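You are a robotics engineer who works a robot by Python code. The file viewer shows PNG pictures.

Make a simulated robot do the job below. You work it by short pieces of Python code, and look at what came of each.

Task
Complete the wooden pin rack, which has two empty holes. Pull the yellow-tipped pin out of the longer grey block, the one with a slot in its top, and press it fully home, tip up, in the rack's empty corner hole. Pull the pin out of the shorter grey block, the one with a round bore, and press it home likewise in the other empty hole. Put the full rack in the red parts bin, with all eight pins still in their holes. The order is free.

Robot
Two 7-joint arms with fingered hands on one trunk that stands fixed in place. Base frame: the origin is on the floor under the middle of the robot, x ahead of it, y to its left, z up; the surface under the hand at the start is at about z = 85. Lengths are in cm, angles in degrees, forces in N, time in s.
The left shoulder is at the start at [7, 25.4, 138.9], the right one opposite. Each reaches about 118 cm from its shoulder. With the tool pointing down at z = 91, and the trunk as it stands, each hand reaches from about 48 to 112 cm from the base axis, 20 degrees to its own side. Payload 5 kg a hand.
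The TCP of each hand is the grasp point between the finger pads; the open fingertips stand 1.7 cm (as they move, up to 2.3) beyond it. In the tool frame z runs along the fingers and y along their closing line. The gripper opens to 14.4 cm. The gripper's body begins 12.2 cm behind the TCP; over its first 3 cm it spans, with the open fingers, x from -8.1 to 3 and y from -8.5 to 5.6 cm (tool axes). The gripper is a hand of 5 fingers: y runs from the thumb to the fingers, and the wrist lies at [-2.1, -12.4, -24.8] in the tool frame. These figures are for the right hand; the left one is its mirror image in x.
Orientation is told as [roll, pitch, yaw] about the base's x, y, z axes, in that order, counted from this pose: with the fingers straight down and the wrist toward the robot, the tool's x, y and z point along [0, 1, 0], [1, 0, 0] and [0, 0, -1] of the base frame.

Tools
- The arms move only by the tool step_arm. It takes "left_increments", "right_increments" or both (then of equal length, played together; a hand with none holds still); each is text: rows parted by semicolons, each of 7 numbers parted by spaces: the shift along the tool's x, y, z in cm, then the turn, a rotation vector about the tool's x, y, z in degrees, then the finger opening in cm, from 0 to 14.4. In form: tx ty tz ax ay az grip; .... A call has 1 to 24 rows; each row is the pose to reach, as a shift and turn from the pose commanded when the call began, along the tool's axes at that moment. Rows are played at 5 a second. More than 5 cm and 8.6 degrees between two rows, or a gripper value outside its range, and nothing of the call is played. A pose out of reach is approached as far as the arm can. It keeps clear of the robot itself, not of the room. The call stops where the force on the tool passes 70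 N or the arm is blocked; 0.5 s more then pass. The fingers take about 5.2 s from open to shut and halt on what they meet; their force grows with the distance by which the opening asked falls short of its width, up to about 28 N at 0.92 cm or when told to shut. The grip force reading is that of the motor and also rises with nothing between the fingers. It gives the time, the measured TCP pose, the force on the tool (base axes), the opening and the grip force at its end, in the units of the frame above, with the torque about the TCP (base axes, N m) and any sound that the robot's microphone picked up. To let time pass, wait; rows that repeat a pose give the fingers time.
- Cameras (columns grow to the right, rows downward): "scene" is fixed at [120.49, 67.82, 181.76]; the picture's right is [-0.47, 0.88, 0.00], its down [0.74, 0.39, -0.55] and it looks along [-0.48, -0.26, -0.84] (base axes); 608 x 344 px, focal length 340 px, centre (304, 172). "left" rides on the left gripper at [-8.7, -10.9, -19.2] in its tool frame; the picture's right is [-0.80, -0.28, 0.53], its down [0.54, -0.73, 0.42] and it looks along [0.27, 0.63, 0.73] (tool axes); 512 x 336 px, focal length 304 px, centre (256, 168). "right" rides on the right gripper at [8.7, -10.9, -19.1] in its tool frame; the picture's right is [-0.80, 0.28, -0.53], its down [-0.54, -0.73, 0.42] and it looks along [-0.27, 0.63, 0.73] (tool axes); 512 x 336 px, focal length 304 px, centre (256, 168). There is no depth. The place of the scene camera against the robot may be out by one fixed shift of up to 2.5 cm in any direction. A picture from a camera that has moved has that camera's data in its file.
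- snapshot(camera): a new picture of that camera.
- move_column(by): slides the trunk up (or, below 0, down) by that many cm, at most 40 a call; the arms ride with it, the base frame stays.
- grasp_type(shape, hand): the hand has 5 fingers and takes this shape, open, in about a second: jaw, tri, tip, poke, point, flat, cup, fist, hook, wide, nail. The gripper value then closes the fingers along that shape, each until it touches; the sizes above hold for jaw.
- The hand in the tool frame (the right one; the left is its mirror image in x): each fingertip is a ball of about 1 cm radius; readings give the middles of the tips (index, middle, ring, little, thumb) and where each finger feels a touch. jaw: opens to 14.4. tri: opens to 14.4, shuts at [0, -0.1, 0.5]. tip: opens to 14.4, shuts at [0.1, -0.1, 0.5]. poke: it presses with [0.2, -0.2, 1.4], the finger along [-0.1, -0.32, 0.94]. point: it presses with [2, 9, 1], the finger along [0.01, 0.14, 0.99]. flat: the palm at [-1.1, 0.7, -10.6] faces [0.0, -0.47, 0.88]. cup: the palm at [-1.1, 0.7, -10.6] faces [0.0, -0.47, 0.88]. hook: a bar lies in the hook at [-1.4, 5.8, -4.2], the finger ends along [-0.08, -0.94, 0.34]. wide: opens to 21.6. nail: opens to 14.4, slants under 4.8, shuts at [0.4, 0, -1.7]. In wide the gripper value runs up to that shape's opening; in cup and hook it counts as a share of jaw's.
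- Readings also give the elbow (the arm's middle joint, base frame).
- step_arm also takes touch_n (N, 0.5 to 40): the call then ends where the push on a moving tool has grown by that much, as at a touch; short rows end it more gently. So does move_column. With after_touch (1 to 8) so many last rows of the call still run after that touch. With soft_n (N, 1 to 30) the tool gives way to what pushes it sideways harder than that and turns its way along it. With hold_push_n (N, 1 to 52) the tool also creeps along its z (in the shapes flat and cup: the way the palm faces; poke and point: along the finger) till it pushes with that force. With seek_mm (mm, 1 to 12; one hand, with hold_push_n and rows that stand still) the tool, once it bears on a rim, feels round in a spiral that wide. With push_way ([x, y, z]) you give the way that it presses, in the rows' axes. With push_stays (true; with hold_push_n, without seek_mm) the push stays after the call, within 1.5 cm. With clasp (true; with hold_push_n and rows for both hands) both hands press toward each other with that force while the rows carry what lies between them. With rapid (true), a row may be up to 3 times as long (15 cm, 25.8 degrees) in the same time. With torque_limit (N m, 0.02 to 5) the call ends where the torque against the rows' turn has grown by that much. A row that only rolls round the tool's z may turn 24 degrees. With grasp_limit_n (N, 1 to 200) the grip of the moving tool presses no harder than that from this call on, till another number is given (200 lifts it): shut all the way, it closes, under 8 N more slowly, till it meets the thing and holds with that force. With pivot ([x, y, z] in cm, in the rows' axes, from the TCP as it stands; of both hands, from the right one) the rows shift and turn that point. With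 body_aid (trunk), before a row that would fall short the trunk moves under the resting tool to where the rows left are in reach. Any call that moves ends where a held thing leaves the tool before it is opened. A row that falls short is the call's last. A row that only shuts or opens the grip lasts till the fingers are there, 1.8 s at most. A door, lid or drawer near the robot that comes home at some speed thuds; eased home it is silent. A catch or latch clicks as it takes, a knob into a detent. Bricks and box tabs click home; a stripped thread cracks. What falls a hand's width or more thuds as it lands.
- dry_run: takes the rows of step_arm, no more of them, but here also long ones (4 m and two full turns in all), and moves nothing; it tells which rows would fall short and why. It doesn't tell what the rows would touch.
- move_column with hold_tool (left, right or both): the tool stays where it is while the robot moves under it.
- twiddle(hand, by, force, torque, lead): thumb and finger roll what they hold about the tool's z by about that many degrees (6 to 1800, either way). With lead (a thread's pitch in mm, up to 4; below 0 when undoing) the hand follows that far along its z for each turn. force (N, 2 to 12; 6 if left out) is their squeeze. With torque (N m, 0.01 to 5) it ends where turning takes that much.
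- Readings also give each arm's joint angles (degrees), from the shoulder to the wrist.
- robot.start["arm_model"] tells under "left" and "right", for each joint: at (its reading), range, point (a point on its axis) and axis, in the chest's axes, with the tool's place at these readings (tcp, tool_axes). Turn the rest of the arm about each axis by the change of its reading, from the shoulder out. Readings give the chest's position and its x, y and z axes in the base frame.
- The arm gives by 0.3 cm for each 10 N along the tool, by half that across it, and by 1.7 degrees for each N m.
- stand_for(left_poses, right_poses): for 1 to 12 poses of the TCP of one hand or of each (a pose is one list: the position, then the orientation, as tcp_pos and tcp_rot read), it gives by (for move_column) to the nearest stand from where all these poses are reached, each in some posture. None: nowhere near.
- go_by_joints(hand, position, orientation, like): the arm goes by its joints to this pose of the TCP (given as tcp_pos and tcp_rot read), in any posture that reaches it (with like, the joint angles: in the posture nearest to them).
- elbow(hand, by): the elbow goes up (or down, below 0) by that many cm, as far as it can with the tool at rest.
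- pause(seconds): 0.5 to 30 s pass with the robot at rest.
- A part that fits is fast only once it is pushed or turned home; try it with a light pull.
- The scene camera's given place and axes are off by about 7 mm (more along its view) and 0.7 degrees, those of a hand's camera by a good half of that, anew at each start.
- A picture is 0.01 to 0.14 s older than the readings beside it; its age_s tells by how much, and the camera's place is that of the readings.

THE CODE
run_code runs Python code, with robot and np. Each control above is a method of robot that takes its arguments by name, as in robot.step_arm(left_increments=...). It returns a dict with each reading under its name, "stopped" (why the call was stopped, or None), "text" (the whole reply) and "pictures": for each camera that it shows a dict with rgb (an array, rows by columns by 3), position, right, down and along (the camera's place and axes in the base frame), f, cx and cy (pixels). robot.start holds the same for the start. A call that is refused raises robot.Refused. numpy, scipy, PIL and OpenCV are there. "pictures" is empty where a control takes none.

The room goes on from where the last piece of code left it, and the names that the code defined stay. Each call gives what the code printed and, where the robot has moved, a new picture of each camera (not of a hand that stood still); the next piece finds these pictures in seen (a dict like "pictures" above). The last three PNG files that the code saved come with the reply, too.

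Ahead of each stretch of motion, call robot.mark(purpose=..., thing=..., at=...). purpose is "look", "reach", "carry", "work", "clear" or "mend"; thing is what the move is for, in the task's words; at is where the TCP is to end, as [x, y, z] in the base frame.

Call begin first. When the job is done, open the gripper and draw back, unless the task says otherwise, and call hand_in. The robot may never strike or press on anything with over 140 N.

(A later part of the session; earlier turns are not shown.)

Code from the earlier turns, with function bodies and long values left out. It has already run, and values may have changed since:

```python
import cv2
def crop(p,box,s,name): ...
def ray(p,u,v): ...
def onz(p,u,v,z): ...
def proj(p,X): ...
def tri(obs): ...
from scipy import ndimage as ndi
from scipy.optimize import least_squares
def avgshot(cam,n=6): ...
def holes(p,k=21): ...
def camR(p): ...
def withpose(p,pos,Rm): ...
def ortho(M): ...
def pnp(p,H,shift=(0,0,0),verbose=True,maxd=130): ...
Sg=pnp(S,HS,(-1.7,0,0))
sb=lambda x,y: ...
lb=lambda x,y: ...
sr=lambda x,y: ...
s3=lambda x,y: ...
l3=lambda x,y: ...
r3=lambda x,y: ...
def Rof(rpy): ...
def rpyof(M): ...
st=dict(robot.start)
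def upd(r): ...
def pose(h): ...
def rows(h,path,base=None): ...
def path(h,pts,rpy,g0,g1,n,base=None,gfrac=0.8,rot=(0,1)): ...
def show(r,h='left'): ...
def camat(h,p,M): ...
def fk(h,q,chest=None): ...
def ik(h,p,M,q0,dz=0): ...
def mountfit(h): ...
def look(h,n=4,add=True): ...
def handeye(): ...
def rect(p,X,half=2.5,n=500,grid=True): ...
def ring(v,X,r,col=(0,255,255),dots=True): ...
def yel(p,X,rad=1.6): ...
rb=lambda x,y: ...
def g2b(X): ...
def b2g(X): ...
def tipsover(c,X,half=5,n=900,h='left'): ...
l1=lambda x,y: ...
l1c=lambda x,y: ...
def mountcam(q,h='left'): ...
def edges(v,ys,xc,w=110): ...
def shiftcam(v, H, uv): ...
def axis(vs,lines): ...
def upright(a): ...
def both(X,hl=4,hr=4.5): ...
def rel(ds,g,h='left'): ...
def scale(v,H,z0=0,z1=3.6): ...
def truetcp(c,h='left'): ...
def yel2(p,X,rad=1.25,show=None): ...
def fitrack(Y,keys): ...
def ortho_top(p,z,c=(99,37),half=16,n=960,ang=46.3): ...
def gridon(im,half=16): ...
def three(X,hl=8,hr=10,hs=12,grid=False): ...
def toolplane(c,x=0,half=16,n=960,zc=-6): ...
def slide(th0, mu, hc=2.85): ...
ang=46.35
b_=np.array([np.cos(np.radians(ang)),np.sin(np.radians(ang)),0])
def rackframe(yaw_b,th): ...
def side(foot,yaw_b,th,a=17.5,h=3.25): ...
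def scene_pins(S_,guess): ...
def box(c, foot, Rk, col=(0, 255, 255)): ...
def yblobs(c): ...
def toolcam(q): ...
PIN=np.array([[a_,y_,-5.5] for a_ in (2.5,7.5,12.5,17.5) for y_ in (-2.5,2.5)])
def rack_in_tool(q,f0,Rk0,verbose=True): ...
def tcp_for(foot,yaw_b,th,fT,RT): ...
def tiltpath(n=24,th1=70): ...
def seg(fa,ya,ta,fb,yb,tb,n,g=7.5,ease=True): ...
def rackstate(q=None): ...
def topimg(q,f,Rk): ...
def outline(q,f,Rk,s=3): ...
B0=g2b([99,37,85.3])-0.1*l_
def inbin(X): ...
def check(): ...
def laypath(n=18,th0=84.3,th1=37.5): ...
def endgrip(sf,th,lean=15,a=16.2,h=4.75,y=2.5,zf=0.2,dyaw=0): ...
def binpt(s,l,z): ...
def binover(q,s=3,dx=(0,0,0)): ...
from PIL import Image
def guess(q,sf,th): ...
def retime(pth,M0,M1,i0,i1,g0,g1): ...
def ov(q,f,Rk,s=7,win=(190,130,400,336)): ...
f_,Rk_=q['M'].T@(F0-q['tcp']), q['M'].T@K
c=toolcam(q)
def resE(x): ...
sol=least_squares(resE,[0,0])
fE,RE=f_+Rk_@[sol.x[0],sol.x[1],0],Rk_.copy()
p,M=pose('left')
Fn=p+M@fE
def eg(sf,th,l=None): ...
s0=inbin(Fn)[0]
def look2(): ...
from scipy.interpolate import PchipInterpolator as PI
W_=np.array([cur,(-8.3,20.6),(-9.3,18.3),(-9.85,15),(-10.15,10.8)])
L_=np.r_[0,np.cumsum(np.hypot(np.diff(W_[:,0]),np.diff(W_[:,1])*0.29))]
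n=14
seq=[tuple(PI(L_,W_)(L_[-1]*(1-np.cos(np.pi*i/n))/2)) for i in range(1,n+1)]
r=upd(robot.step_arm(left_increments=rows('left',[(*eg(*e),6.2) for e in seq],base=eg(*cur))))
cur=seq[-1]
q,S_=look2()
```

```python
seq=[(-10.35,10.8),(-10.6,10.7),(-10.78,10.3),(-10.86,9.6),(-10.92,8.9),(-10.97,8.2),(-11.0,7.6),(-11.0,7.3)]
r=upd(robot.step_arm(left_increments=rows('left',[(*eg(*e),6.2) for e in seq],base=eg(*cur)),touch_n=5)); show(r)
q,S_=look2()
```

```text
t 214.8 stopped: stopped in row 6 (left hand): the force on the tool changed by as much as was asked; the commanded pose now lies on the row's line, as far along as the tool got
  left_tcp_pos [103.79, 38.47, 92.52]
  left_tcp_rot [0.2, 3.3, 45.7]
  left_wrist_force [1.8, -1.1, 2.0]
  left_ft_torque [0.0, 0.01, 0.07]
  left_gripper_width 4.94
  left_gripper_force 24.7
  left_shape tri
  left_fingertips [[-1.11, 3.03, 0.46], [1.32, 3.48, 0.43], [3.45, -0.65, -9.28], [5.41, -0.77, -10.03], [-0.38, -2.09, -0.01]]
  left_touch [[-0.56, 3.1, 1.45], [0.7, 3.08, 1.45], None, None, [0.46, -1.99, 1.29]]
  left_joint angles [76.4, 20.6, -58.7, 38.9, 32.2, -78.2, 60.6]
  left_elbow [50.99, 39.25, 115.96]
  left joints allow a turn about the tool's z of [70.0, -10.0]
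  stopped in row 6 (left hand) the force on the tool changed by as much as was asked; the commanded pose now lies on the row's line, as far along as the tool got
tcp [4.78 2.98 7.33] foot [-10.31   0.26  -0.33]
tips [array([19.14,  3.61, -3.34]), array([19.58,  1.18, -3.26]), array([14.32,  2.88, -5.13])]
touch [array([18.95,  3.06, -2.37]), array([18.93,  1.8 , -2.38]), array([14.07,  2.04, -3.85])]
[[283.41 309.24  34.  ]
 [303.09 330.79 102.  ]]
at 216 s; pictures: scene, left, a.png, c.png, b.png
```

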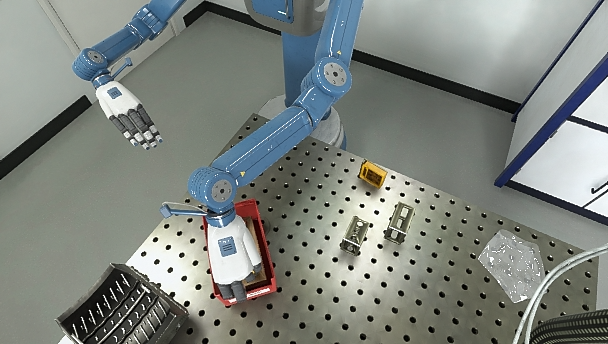

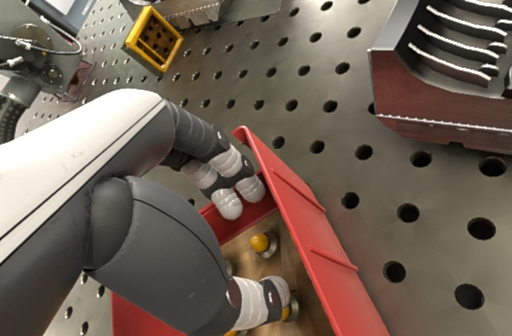

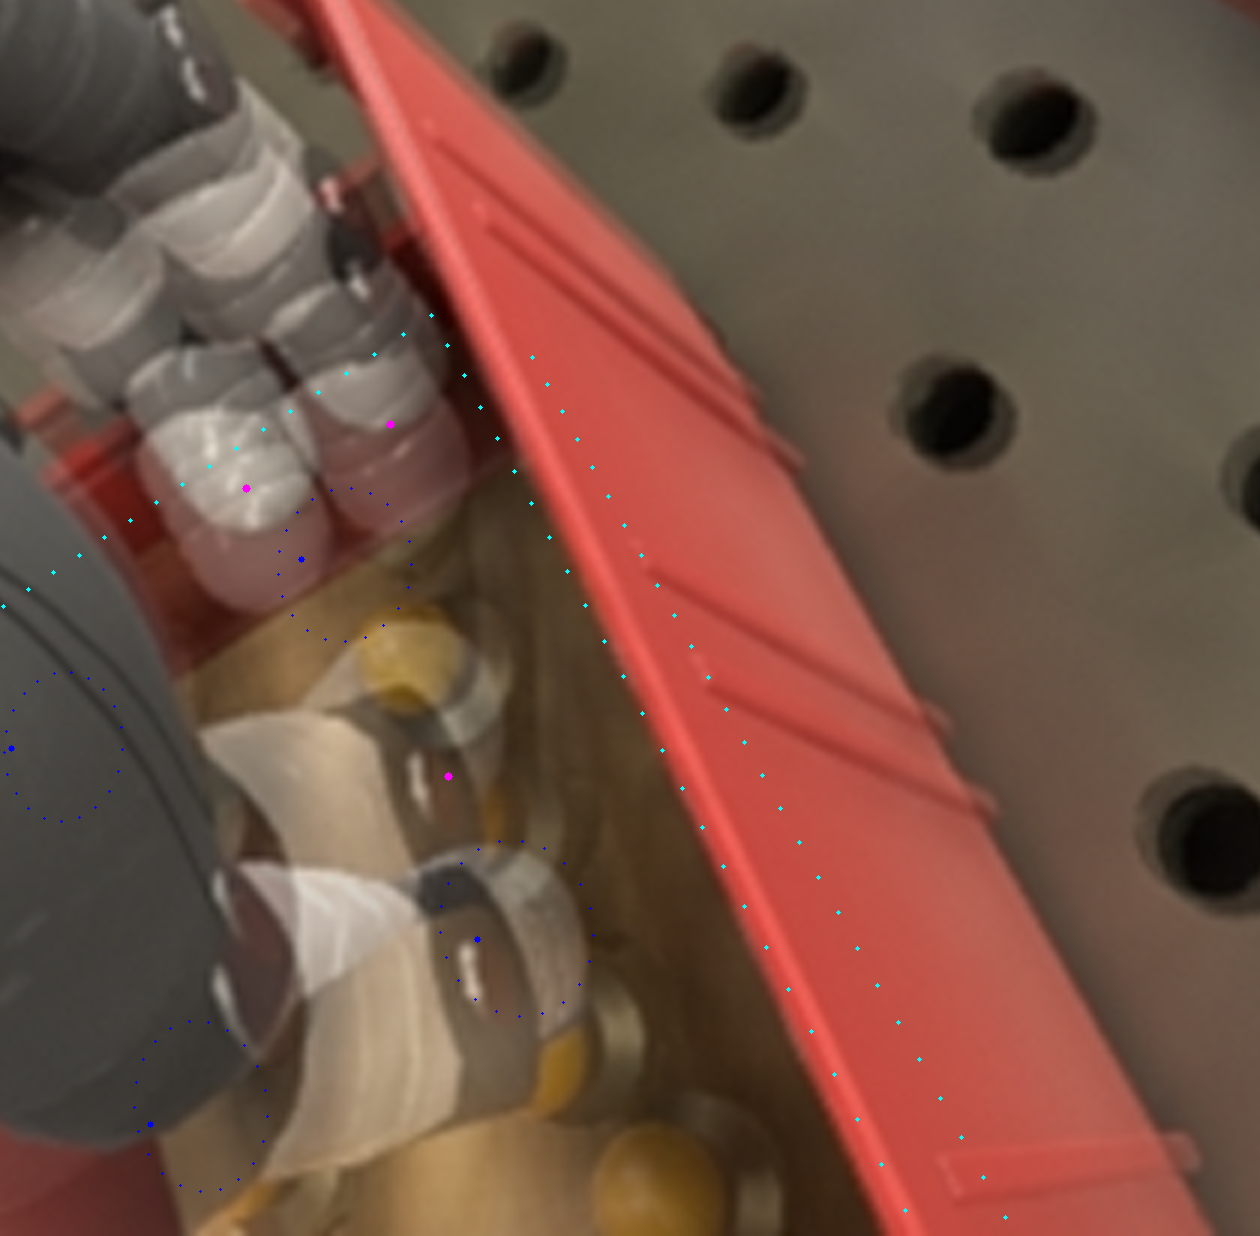

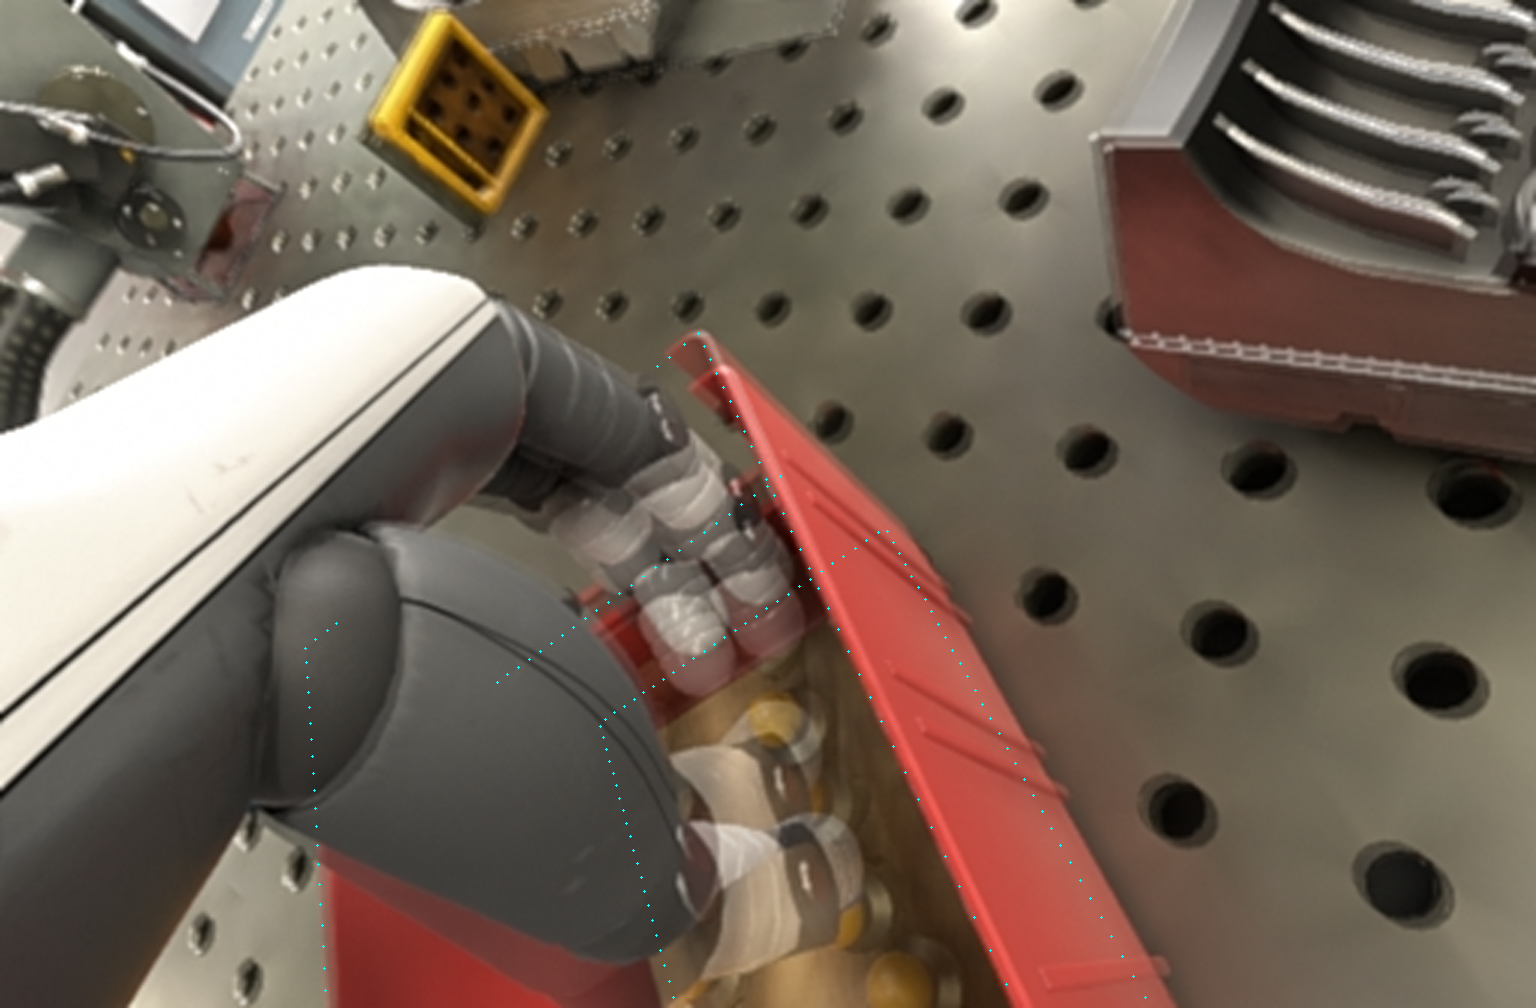

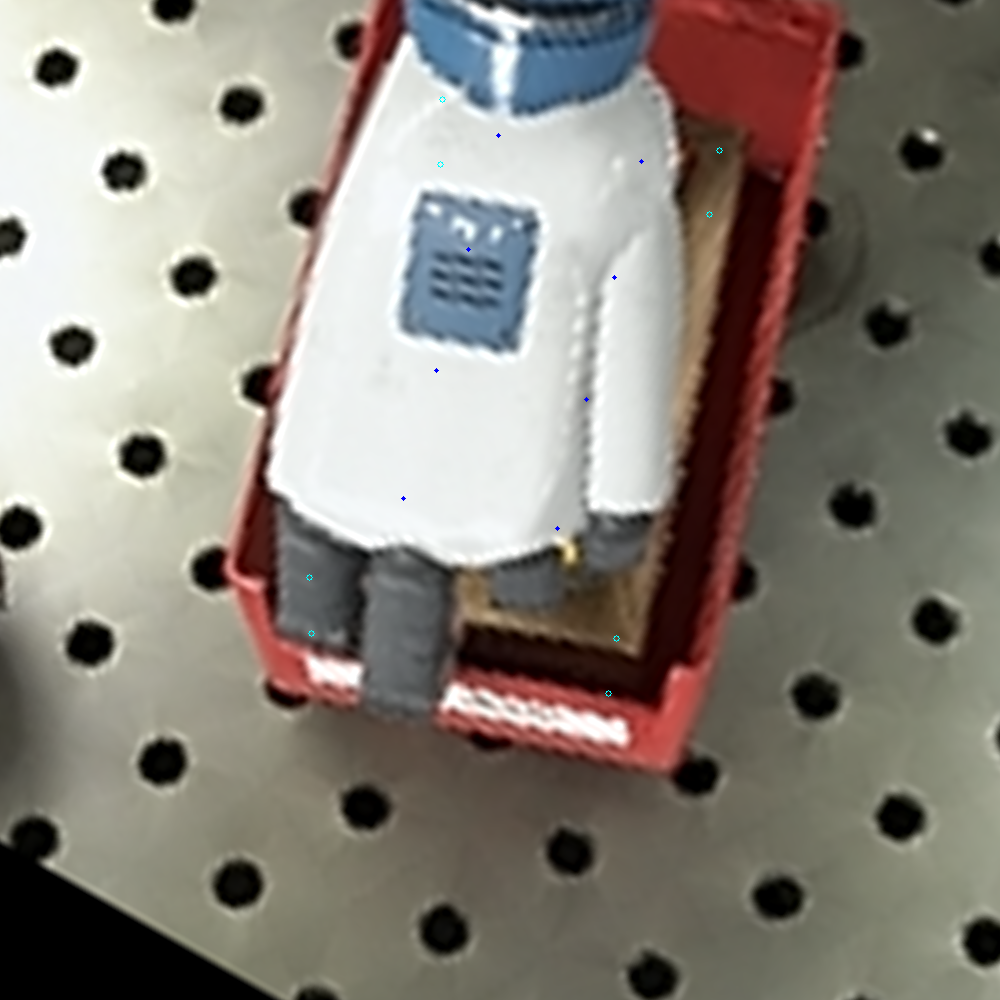

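```python
print(r['text'][:700])
r=robot.snapshot(camera='left'); print(r['text'][:900]); upd(r)
q=mountcam(avgshot('left',3)); Image.fromarray(ov(q,fE+100,RE,6,win=(150,130,400,336))).save('a.png')
p,M=pose('left'); print([inbin(p+M@np.array(t)).round(1) for t in st['left_fingertips']])
```

```text
time_s: 214.8
left_tcp_pos: [103.79, 38.47, 92.52]
left_tcp_rot: [0.2, 3.3, 45.7]
left_wrist_force: [1.8, -1.1, 2.0]
left_ft_torque: [0.0, 0.01, 0.07]
left_gripper_width: 4.94
left_gripper_force: 24.7
left_shape: tri
left_fingertips: [[-1.11, 3.03, 0.46], [1.32, 3.48, 0.43], [3.45, -0.65, -9.28], [5.41, -0.77, -10.03], [-0.38, -2.09, -0.01]]
left_touch: [[-0.56, 3.1, 1.45], [0.7, 3.08, 1.45], -, -, [0.46, -1.99, 1.29]]
left_joint angles: [76.4, 20.6, -58.7, 38.9, 32.2, -78.2, 60.6]
left_elbow: [50.99, 39.25, 115.96]
right_tcp_pos: [75.82, -18.26, 88.14]
right_tcp_rot: [-0.2, -20.0, 72.0]
right_wrist_force: [-0.2, 0.4, 0.2]
right_ft_torque: [0.04, 0.02, -0.02]
right_gripper_width: 14.41
right
taken
[array([7.8, 4.1, 6.7]), array([8.2, 1.7, 6.7]), array([ 4.7, -0.4, 16.6]), array([ 4.6, -2.4, 17.4]), array([2.7, 3.3, 7.5])]
at 216 s; pictures: a.png
```

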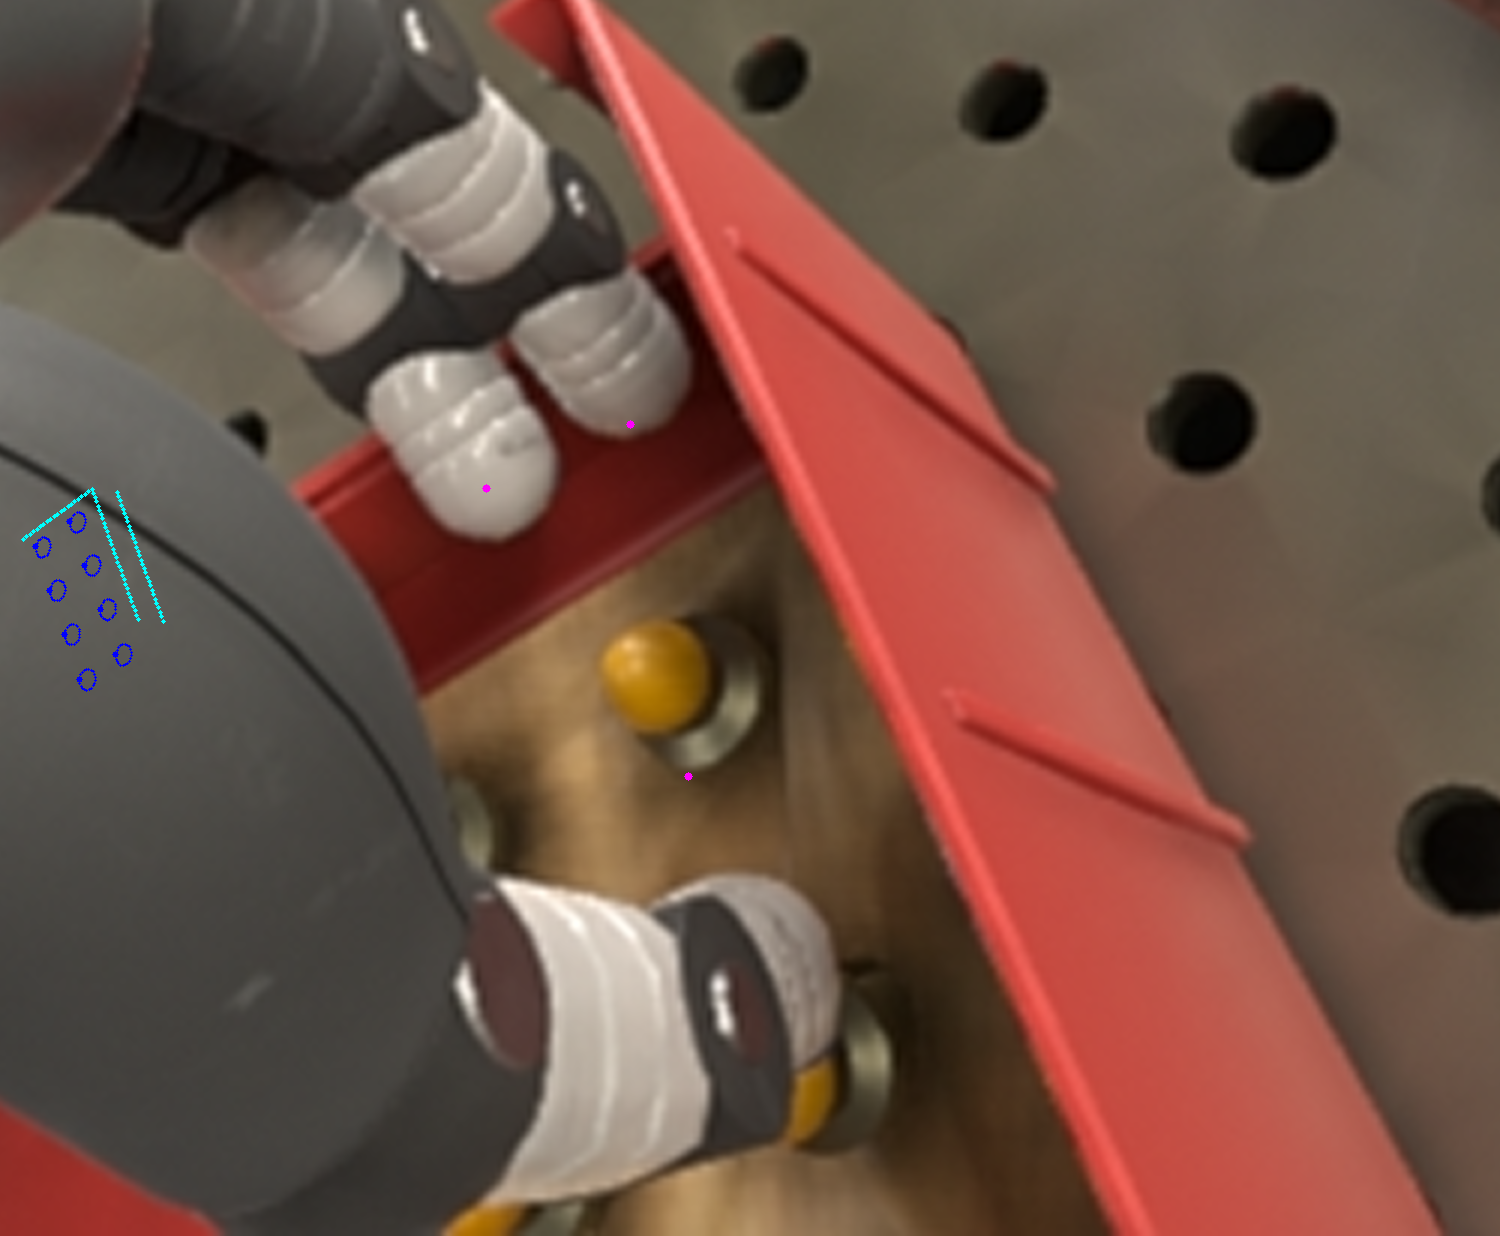

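```python
Pe=binpt(-3,-12,23); rpe=[0,0,20]; Me=Rof(rpe)
qq=dict(q); qq['tcp']=Pe; qq['M']=Me; qq=mountcam(qq)
Kf=rackframe(ang,0); print(proj(qq,np.array([b2g(binpt(-12,0,0.1)+Kf@e) for e in PIN])).round())
p,M=pose('left')
pth=path('left',[p+[0,0,10]-0.5*b_,p+[0,0,16]-1*b_,Pe],rpe,6.2,14.4,20,gfrac=1,rot=(0.3,1))
gs=[6.2]*5+list(np.linspace(6.2,14.4,16)[1:]); pth=[(a,b,g) for (a,b,_),g in zip(pth,gs)]
for pp,MM,g in pth:
    d=(g+2.24)/2; print(inbin(pp).round(1),[inbin(pp+MM@np.array(t)).round(1).tolist() for t in ([-1.2,d,0.6],[0,-d,0.4])])
rw=rows('left',pth); print(robot.dry_run(left_increments=rw)['text'])
```

```text
[[429. 239.]
 [455. 200.]
 [387. 215.]
 [410. 180.]
 [351. 196.]
 [373. 164.]
 [321. 179.]
 [342. 150.]]
[4.8 3.  7.5] [[8.9, 4.2, 6.7], [0.5, 2.9, 7.3]]
[4.7 3.  8. ] [[8.9, 4.2, 7.2], [0.5, 2.9, 7.9]]
[4.7 3.  8.8] [[8.9, 4.2, 8.0], [0.5, 2.9, 8.7]]
[ 4.6  3.  10. ] [[8.8, 4.2, 9.1], [0.4, 2.9, 9.8]]
[ 4.5  2.9 11.4] [[8.7, 4.2, 10.5], [0.3, 2.9, 11.2]]
[ 4.4  2.8 13. ] [[8.8, 4.1, 12.2], [-0.1, 2.8, 12.9]]
[ 4.2  2.6 14.9] [[8.9, 3.9, 14.0], [-0.6, 2.6, 14.7]]
[ 3.9  2.2 16.8] [[8.8, 3.6, 15.9], [-1.2, 2.0, 16.7]]
[ 3.4  1.4 18.7] [[8.5, 3.0, 17.8], [-1.9, 0.9, 18.5]]
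[ 2.7  0.1 20.2] [[8.0, 2.0, 19.4], [-2.9, -0.7, 20.1]]
[ 1.9 -1.6 21.4] [[7.4, 0.7, 20.6], [-3.9, -2.7, 21.2]]
[ 1.  -3.4 22.1] [[6.6, -0.8, 21.3], [-5.0, -4.8, 21.9]]
[ 0.2 -5.1 22.6] [[5.9, -2.2, 21.8], [-6.0, -6.9, 22.3]]
[-0.6 -6.8 22.8] [[5.3, -3.5, 22.1], [-7.0, -9.0, 22.5]]
[-1.3 -8.3 22.9] [[4.7, -4.7, 22.3], [-7.8, -10.8, 22.6]]
[-1.9 -9.6 23. ] [[4.3, -5.7, 22.3], [-8.6, -12.4, 22.7]]
[ -2.4 -10.6  23. ] [[4.0, -6.4, 22.4], [-9.2, -13.7, 22.6]]
[ -2.7 -11.4  23. ] [[3.8, -7.0, 22.4], [-9.7, -14.7, 22.6]]
[ -2.9 -11.8  23. ] [[3.8, -7.2, 22.4], [-10.2, -15.4, 22.6]]
[ -3. -12.  23.] [[3.9, -7.2, 22.4], [-10.5, -15.7, 22.6]]
every row is in reach
left fingertips at the last pose, as now bent (base frame): [[91.8, 43.6, 107.5], [90.7, 45.9, 107.6], [85.4, 46.3, 116.0], [84.7, 47.8, 116.9], [83.4, 41.9, 107.8]]
at 216 s; pictures: scene
```

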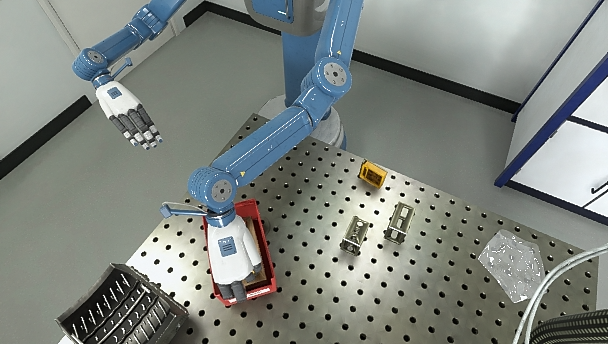

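```python
robot.mark(purpose='clear',thing='full pin rack',at=list(Pe))
r=upd(robot.step_arm(left_increments=rw)); show(r)
q=mountcam(avgshot('left',8)); S_=withpose(avgshot('scene',8),Sg['position'],camR(Sg))
Image.fromarray(rect(q,b2g(binpt(-2,0,5)),13,1300)['rgb']).save('a.png')
Image.fromarray(rect(S_,b2g(binpt(-1,0,6)),17,1100)['rgb']).save('b.png')
Image.fromarray(binover(q)).save('c.png')
```

```text
t 221.0 stopped: None
  left_tcp_pos [87.44, 43.4, 108.15]
  left_tcp_rot [0.0, 0.5, 20.2]
  left_wrist_force [0.4, 0.5, -0.3]
  left_ft_torque [-0.01, -0.02, 0.02]
  left_gripper_width 13.48
  left_gripper_force 0.1
  left_shape tri
  left_fingertips [[-1.19, 8.04, 0.52], [1.37, 8.26, 0.46], [3.44, -1.0, -7.92], [5.06, -1.17, -8.79], [0.05, -8.29, 0.31]]
  left_joint angles [71.7, 49.0, -50.6, 87.6, 47.8, -89.3, 45.7]
  left_elbow [38.7, 59.0, 116.41]
  left joints allow a turn about the tool's z of [120.0, -120.0]
at 228 s; pictures: scene, left, a.png, b.png, c.png
```

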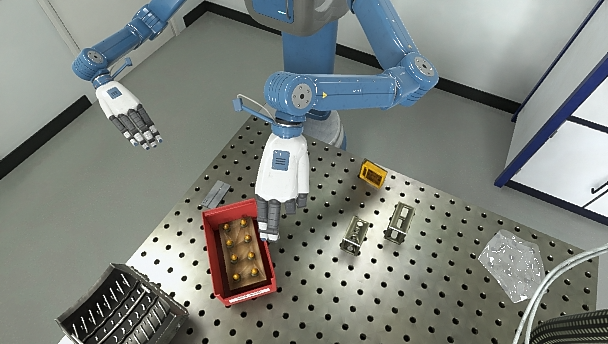

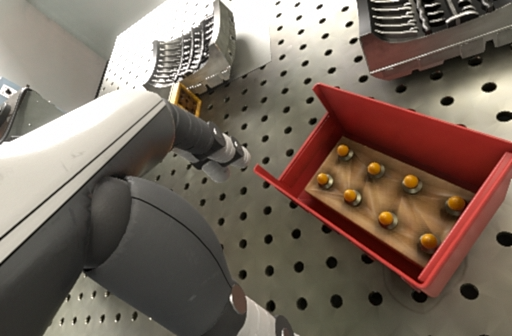

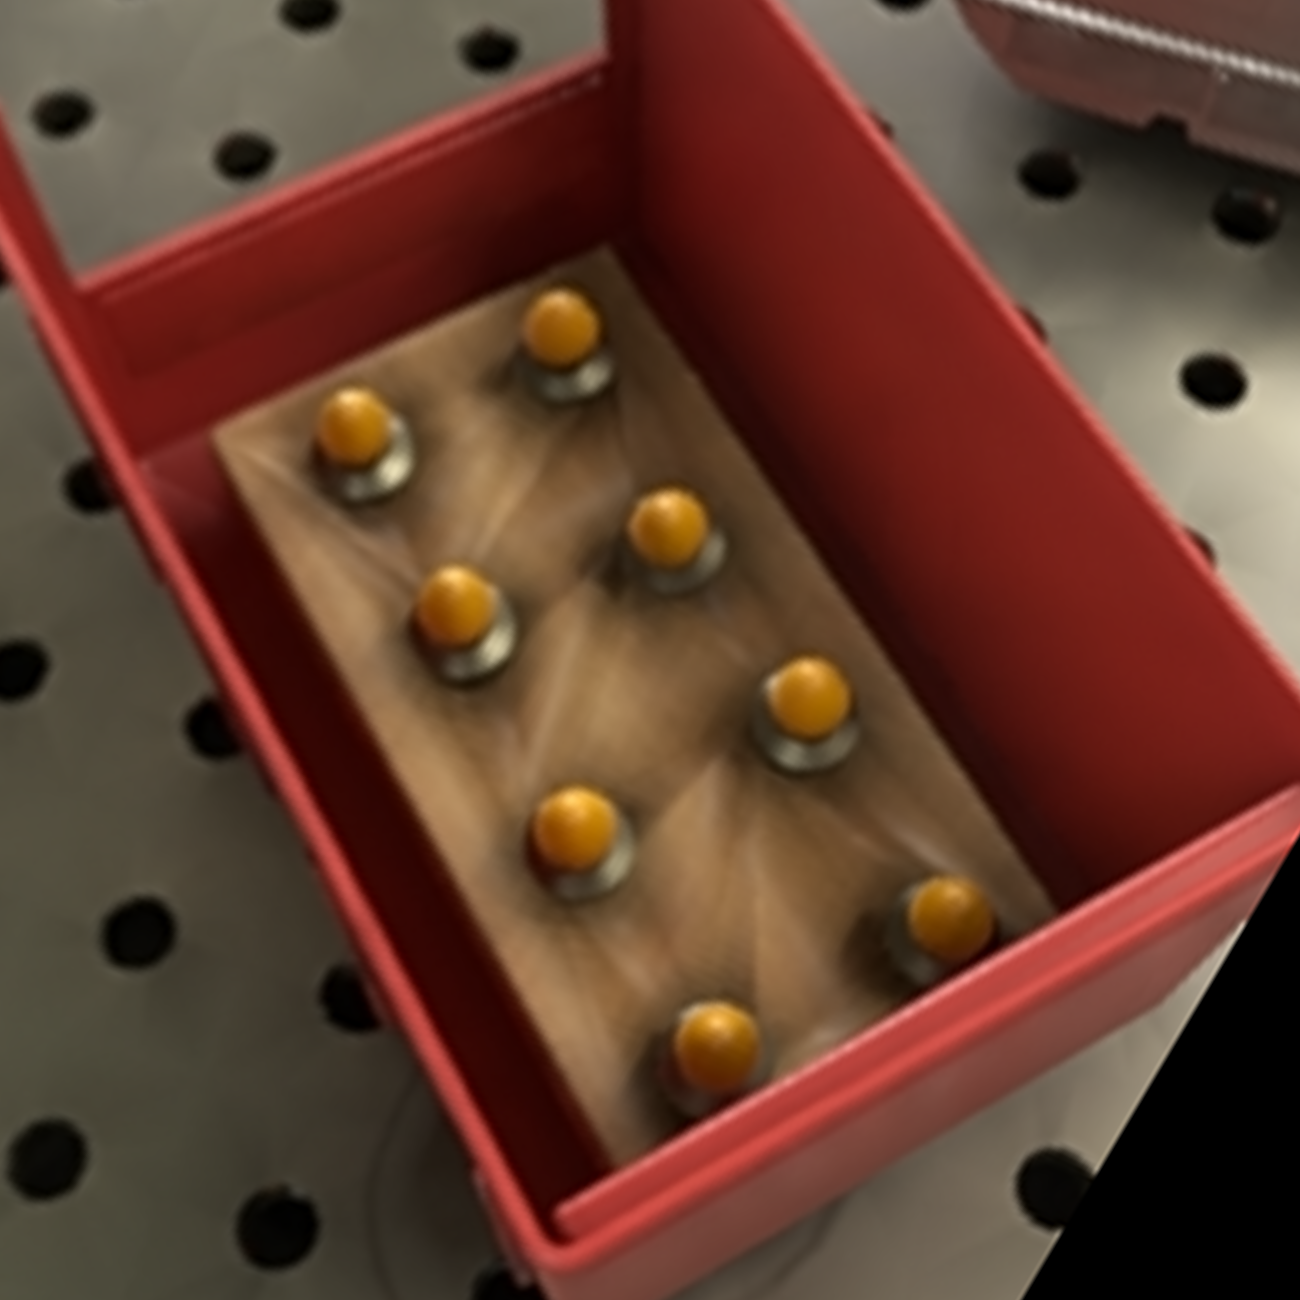

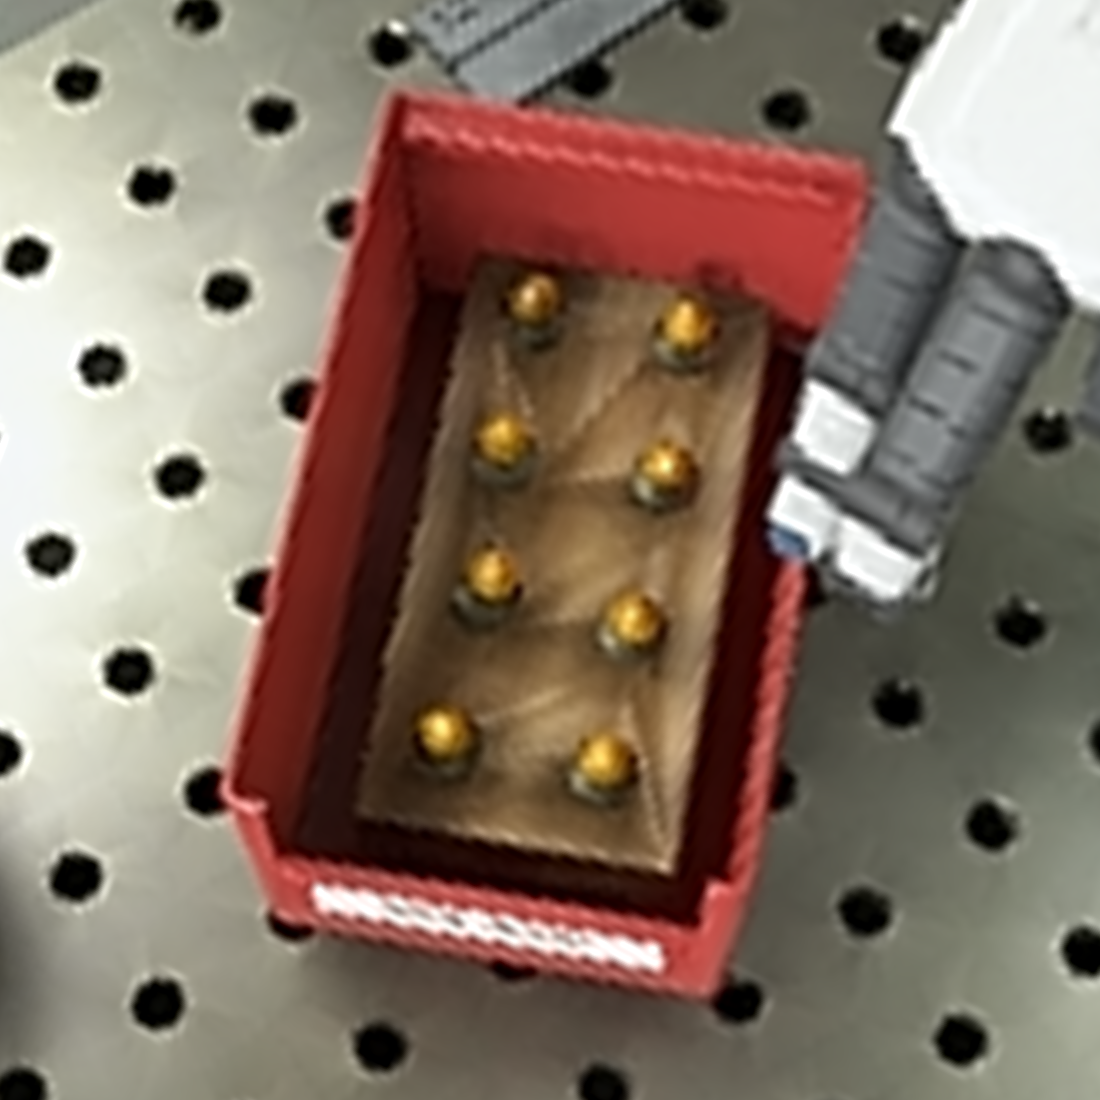

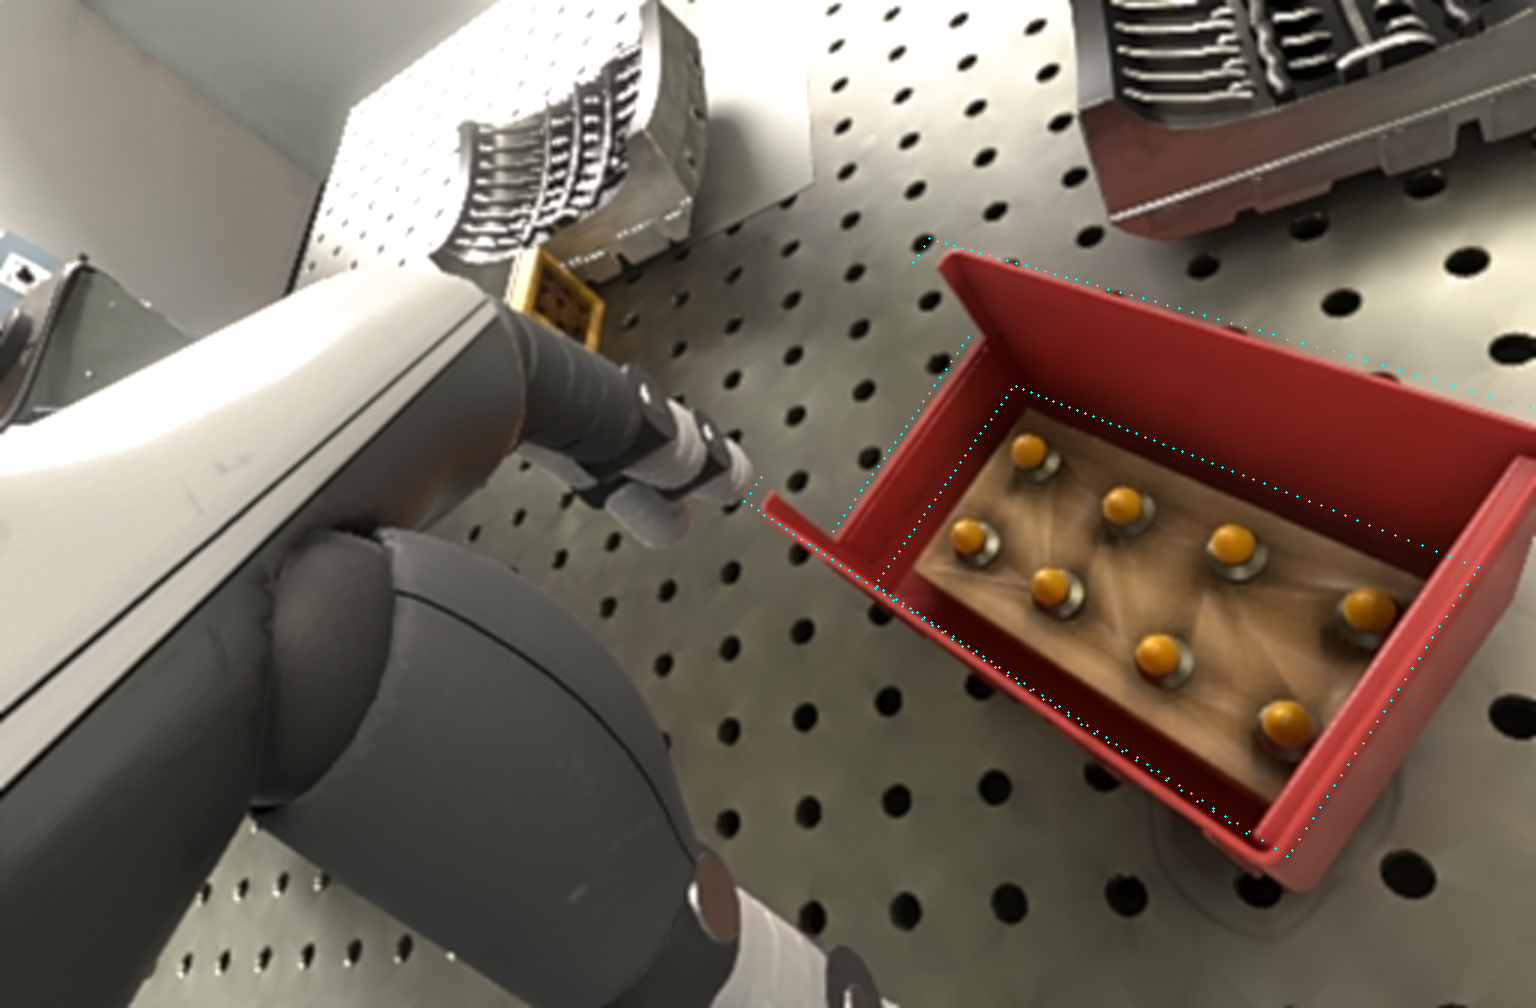

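```python
q=mountcam(avgshot('left',10)); S_=withpose(avgshot('scene',16),Sg['position'],camR(Sg))
def ycen(p,X,rad=1.4,vis=None,thr=0.62):
    v=rect(p,X,rad,160); a=v['rgb'].astype(float); s=(a[...,0]-a[...,2])/(a[...,0]+25)
    m=(s>thr)&(a[...,1]>0.45*a[...,0]); lab,n=ndi.label(m); m=lab==np.argmax(np.bincount(lab.ravel())[1:])+1
    h=cv2.convexHull(np.argwhere(m)[:,::-1].astype(np.int32)); mm=np.zeros(m.shape,np.uint8); cv2.fillConvexPoly(mm,h,1)
    ys,xs=np.nonzero(mm); o,d=ray(v,xs.mean()+.5,ys.mean()+.5); u=proj(p,o+d*30)
    if vis is not None: cv2.polylines(v['rgb'],[h],True,(0,0,255)); vis.append(v['rgb'])
    return (p,u[0],u[1])
U=[(429,241),(456,203),(386,218),(411,181),(350,195),(374,168),(322,179),(343,150)]
v1=[];v2=[];H=[]
for u in U:
    o,d=ray(q,*u); zt=b2g(binpt(0,0,5.6))[2]; X=o+d*(zt-o[2])/d[2]
    A=ycen(q,X,vis=v1); Bq=ycen(S_,X,vis=v2,thr=0.58); T=tri([A,Bq]); T0=T[0] if isinstance(T,tuple) else T
    H.append(inbin(g2b(T0))); print(H[-1].round(2), T[1] if isinstance(T,tuple) else '')
Image.fromarray(np.vstack([np.hstack(v1),np.hstack(v2)])).save('a.png')
Image.fromarray(rect(q,b2g(binpt(1,1,5)),6.5,1100)['rgb']).save('b.png')
Image.fromarray(rect(S_,b2g(binpt(1,1,5)),8,900)['rgb']).save('c.png')
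```

```text
[-9.63 -3.19  5.71] [array([-0.6,  0.6]), array([-0.3,  0. ])]
[-9.84  1.87  5.62] [array([ 0.1, -0.1]), array([0.1, 0. ])]
[-4.62 -3.31  5.45] [array([-0.3,  0.4]), array([-0.2,  0. ])]
[-4.68  2.13  5.48] [array([ 0.1, -0.1]), array([0.1, 0. ])]
[ 0.61 -3.02  5.32] [array([-0.1,  0.1]), array([-0.1,  0. ])]
[0.06 1.58 5.34] [array([-0.9,  1. ]), array([-0.7,  0. ])]
[ 5.34 -2.95  5.22] [array([-0.5,  0.6]), array([-0.4,  0.1])]
[5.19 2.21 5.5 ] [array([-0.1,  0.1]), array([-0.1,  0. ])]
at 241 s; pictures: a.png, b.png, c.png
```

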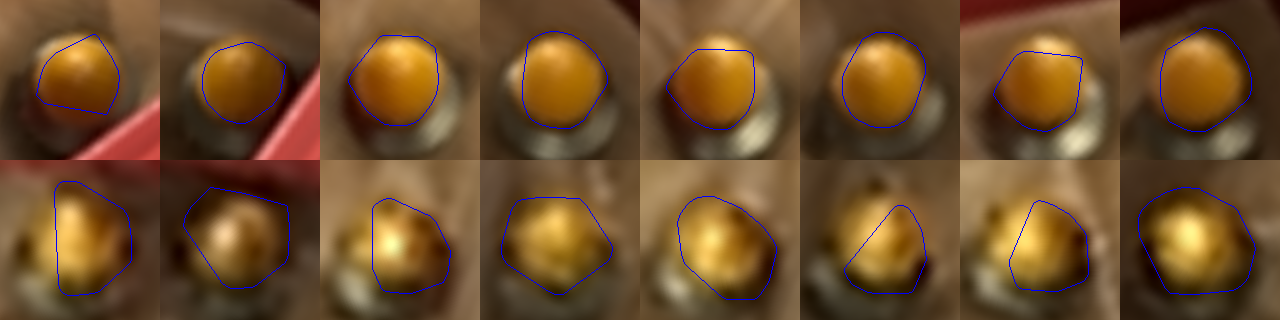

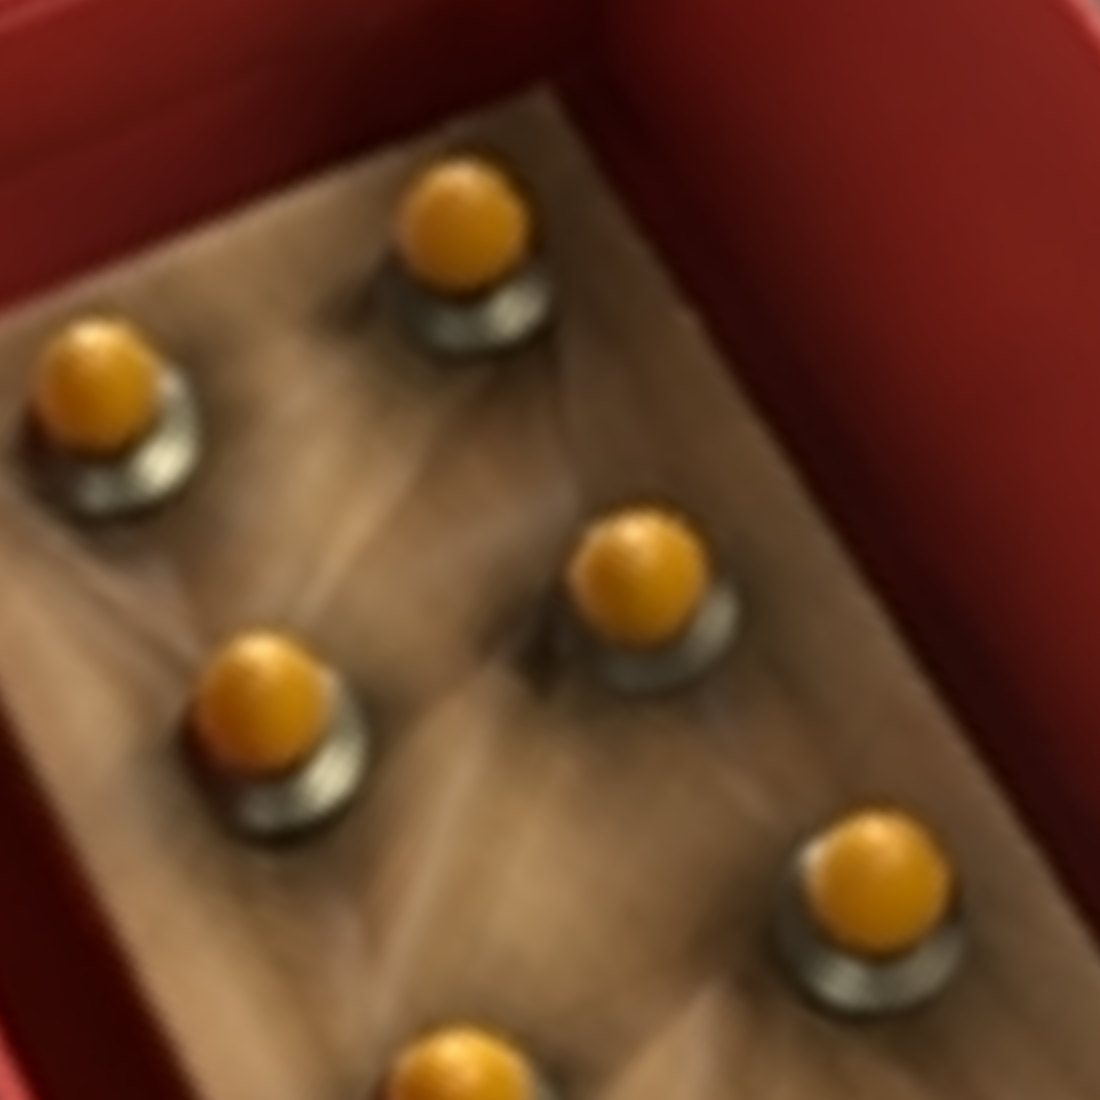

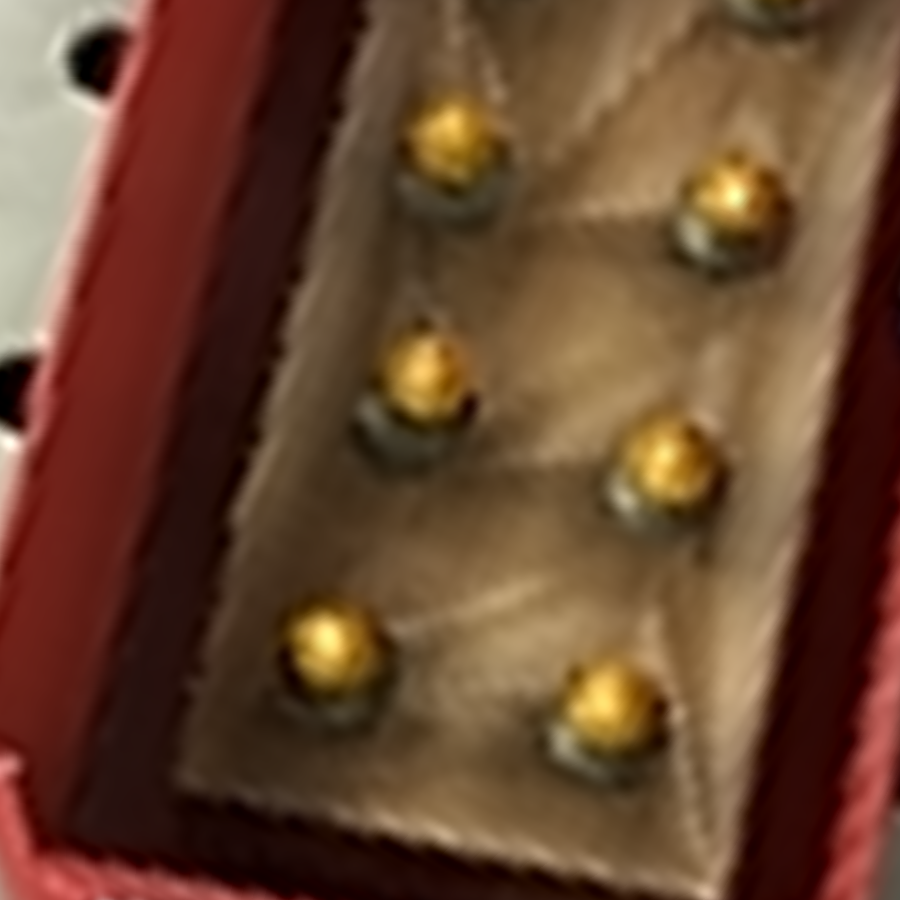

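```python
def yw(p,X,rad=1.1,vis=None):
    for it in range(3):
        v=rect(p,X,rad,120); a=v['rgb'].astype(float); s=np.minimum(a[...,1],0.72*a[...,0])-1.35*a[...,2]
        yy,xx=np.mgrid[:120,:120]; disc=np.hypot(xx-59.5,yy-59.5)<58
        top=np.percentile(s[disc],90); w=np.clip((s-0.2*top)/(0.3*top),0,1)*disc
        cx,cy=(w*xx).sum()/w.sum()+.5,(w*yy).sum()/w.sum()+.5; o,d=ray(v,cx,cy); X=o+d*np.linalg.norm(X-o)
    if vis is not None:
        im=v['rgb'].copy(); cs,_=cv2.findContours((w>0.5).astype(np.uint8),cv2.RETR_EXTERNAL,cv2.CHAIN_APPROX_NONE); cv2.drawContours(im,cs,-1,(0,0,255)); vis.append(im)
    u=proj(p,X); return (p,u[0],u[1])
q2=mountcam(avgshot('left',6)); S2=withpose(avgshot('scene',10),Sg['position'],camR(Sg))
for qq,SS in ((q,S_),(q2,S2)):
    v1=[];v2=[];H2=[]
    for h in H:
        X=b2g(binpt(*h)); A=yw(qq,X,vis=v1); Bq=yw(SS,X,vis=v2); T=tri([A,Bq]); H2.append(inbin(g2b(T[0]))); print(H2[-1].round(2),np.round(A[1:],2),T[1])
    print()
Image.fromarray(np.vstack([np.hstack(v1),np.hstack(v2)])).resize((1440,360)).save('a.png')
A_=q['rgb']/q['rgb'].mean(); B_=q2['rgb']/q2['rgb'].mean()
Image.fromarray(np.clip(np.abs(A_-B_)*800,0,255).astype(np.uint8)).resize((1024,672)).save('b.png')
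s0=np.asarray(robot.start['pictures']['scene']['rgb'],float)
Image.fromarray(np.clip(np.vstack([s0[100:],S2['rgb'][100:]]),0,255).astype(np.uint8)).resize((1520,1220),Image.LANCZOS).save('c.png')
```

```text
[-9.59 -3.03  5.63] [428.81 240.12] [array([ 0.1, -0.1]), array([ 0.1, -0. ])]
[-9.74  1.91  5.58] [455.68 202.73] [array([ 0.2, -0.1]), array([0.1, 0. ])]
[-4.62 -3.16  5.57] [385.69 217.36] [array([ 0.1, -0.1]), array([ 0.1, -0. ])]
[-4.7   2.1   5.59] [410.99 180.91] [array([ 0.2, -0.2]), array([0.1, 0. ])]
[ 0.61 -2.91  5.52] [349.97 195.08] [array([ 0.1, -0.1]), array([ 0.1, -0. ])]
[-0.06  1.67  5.58] [374.32 167.96] [array([ 0.1, -0.1]), array([ 0., -0.])]
[ 5.29 -2.75  5.53] [322.64 178.61] [array([ 0.1, -0.1]), array([ 0.1, -0. ])]
[5.19 2.16 5.58] [342.99 149.89] [array([ 0., -0.]), array([ 0., -0.])]

[-9.59 -3.03  5.64] [428.79 240.06] [array([ 0.1, -0.1]), array([ 0.1, -0. ])]
[-9.74  1.91  5.58] [455.67 202.74] [array([ 0.2, -0.2]), array([0.1, 0. ])]
[-4.62 -3.16  5.58] [385.66 217.34] [array([ 0.1, -0.1]), array([ 0.1, -0. ])]
[-4.7   2.1   5.59] [411.   180.92] [array([ 0.2, -0.2]), array([0.1, 0. ])]
[ 0.61 -2.91  5.52] [349.96 195.07] [array([ 0.1, -0.1]), array([ 0., -0.])]
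[-0.07  1.67  5.57] [374.33 167.97] [array([ 0.1, -0.1]), array([ 0., -0.])]
[ 5.29 -2.75  5.53] [322.63 178.6 ] [array([ 0.1, -0.1]), array([ 0.1, -0. ])]
[5.2  2.16 5.58] [342.97 149.88] [array([ 0., -0.]), array([ 0., -0.])]
at 249 s; pictures: a.png, b.png, c.png
```

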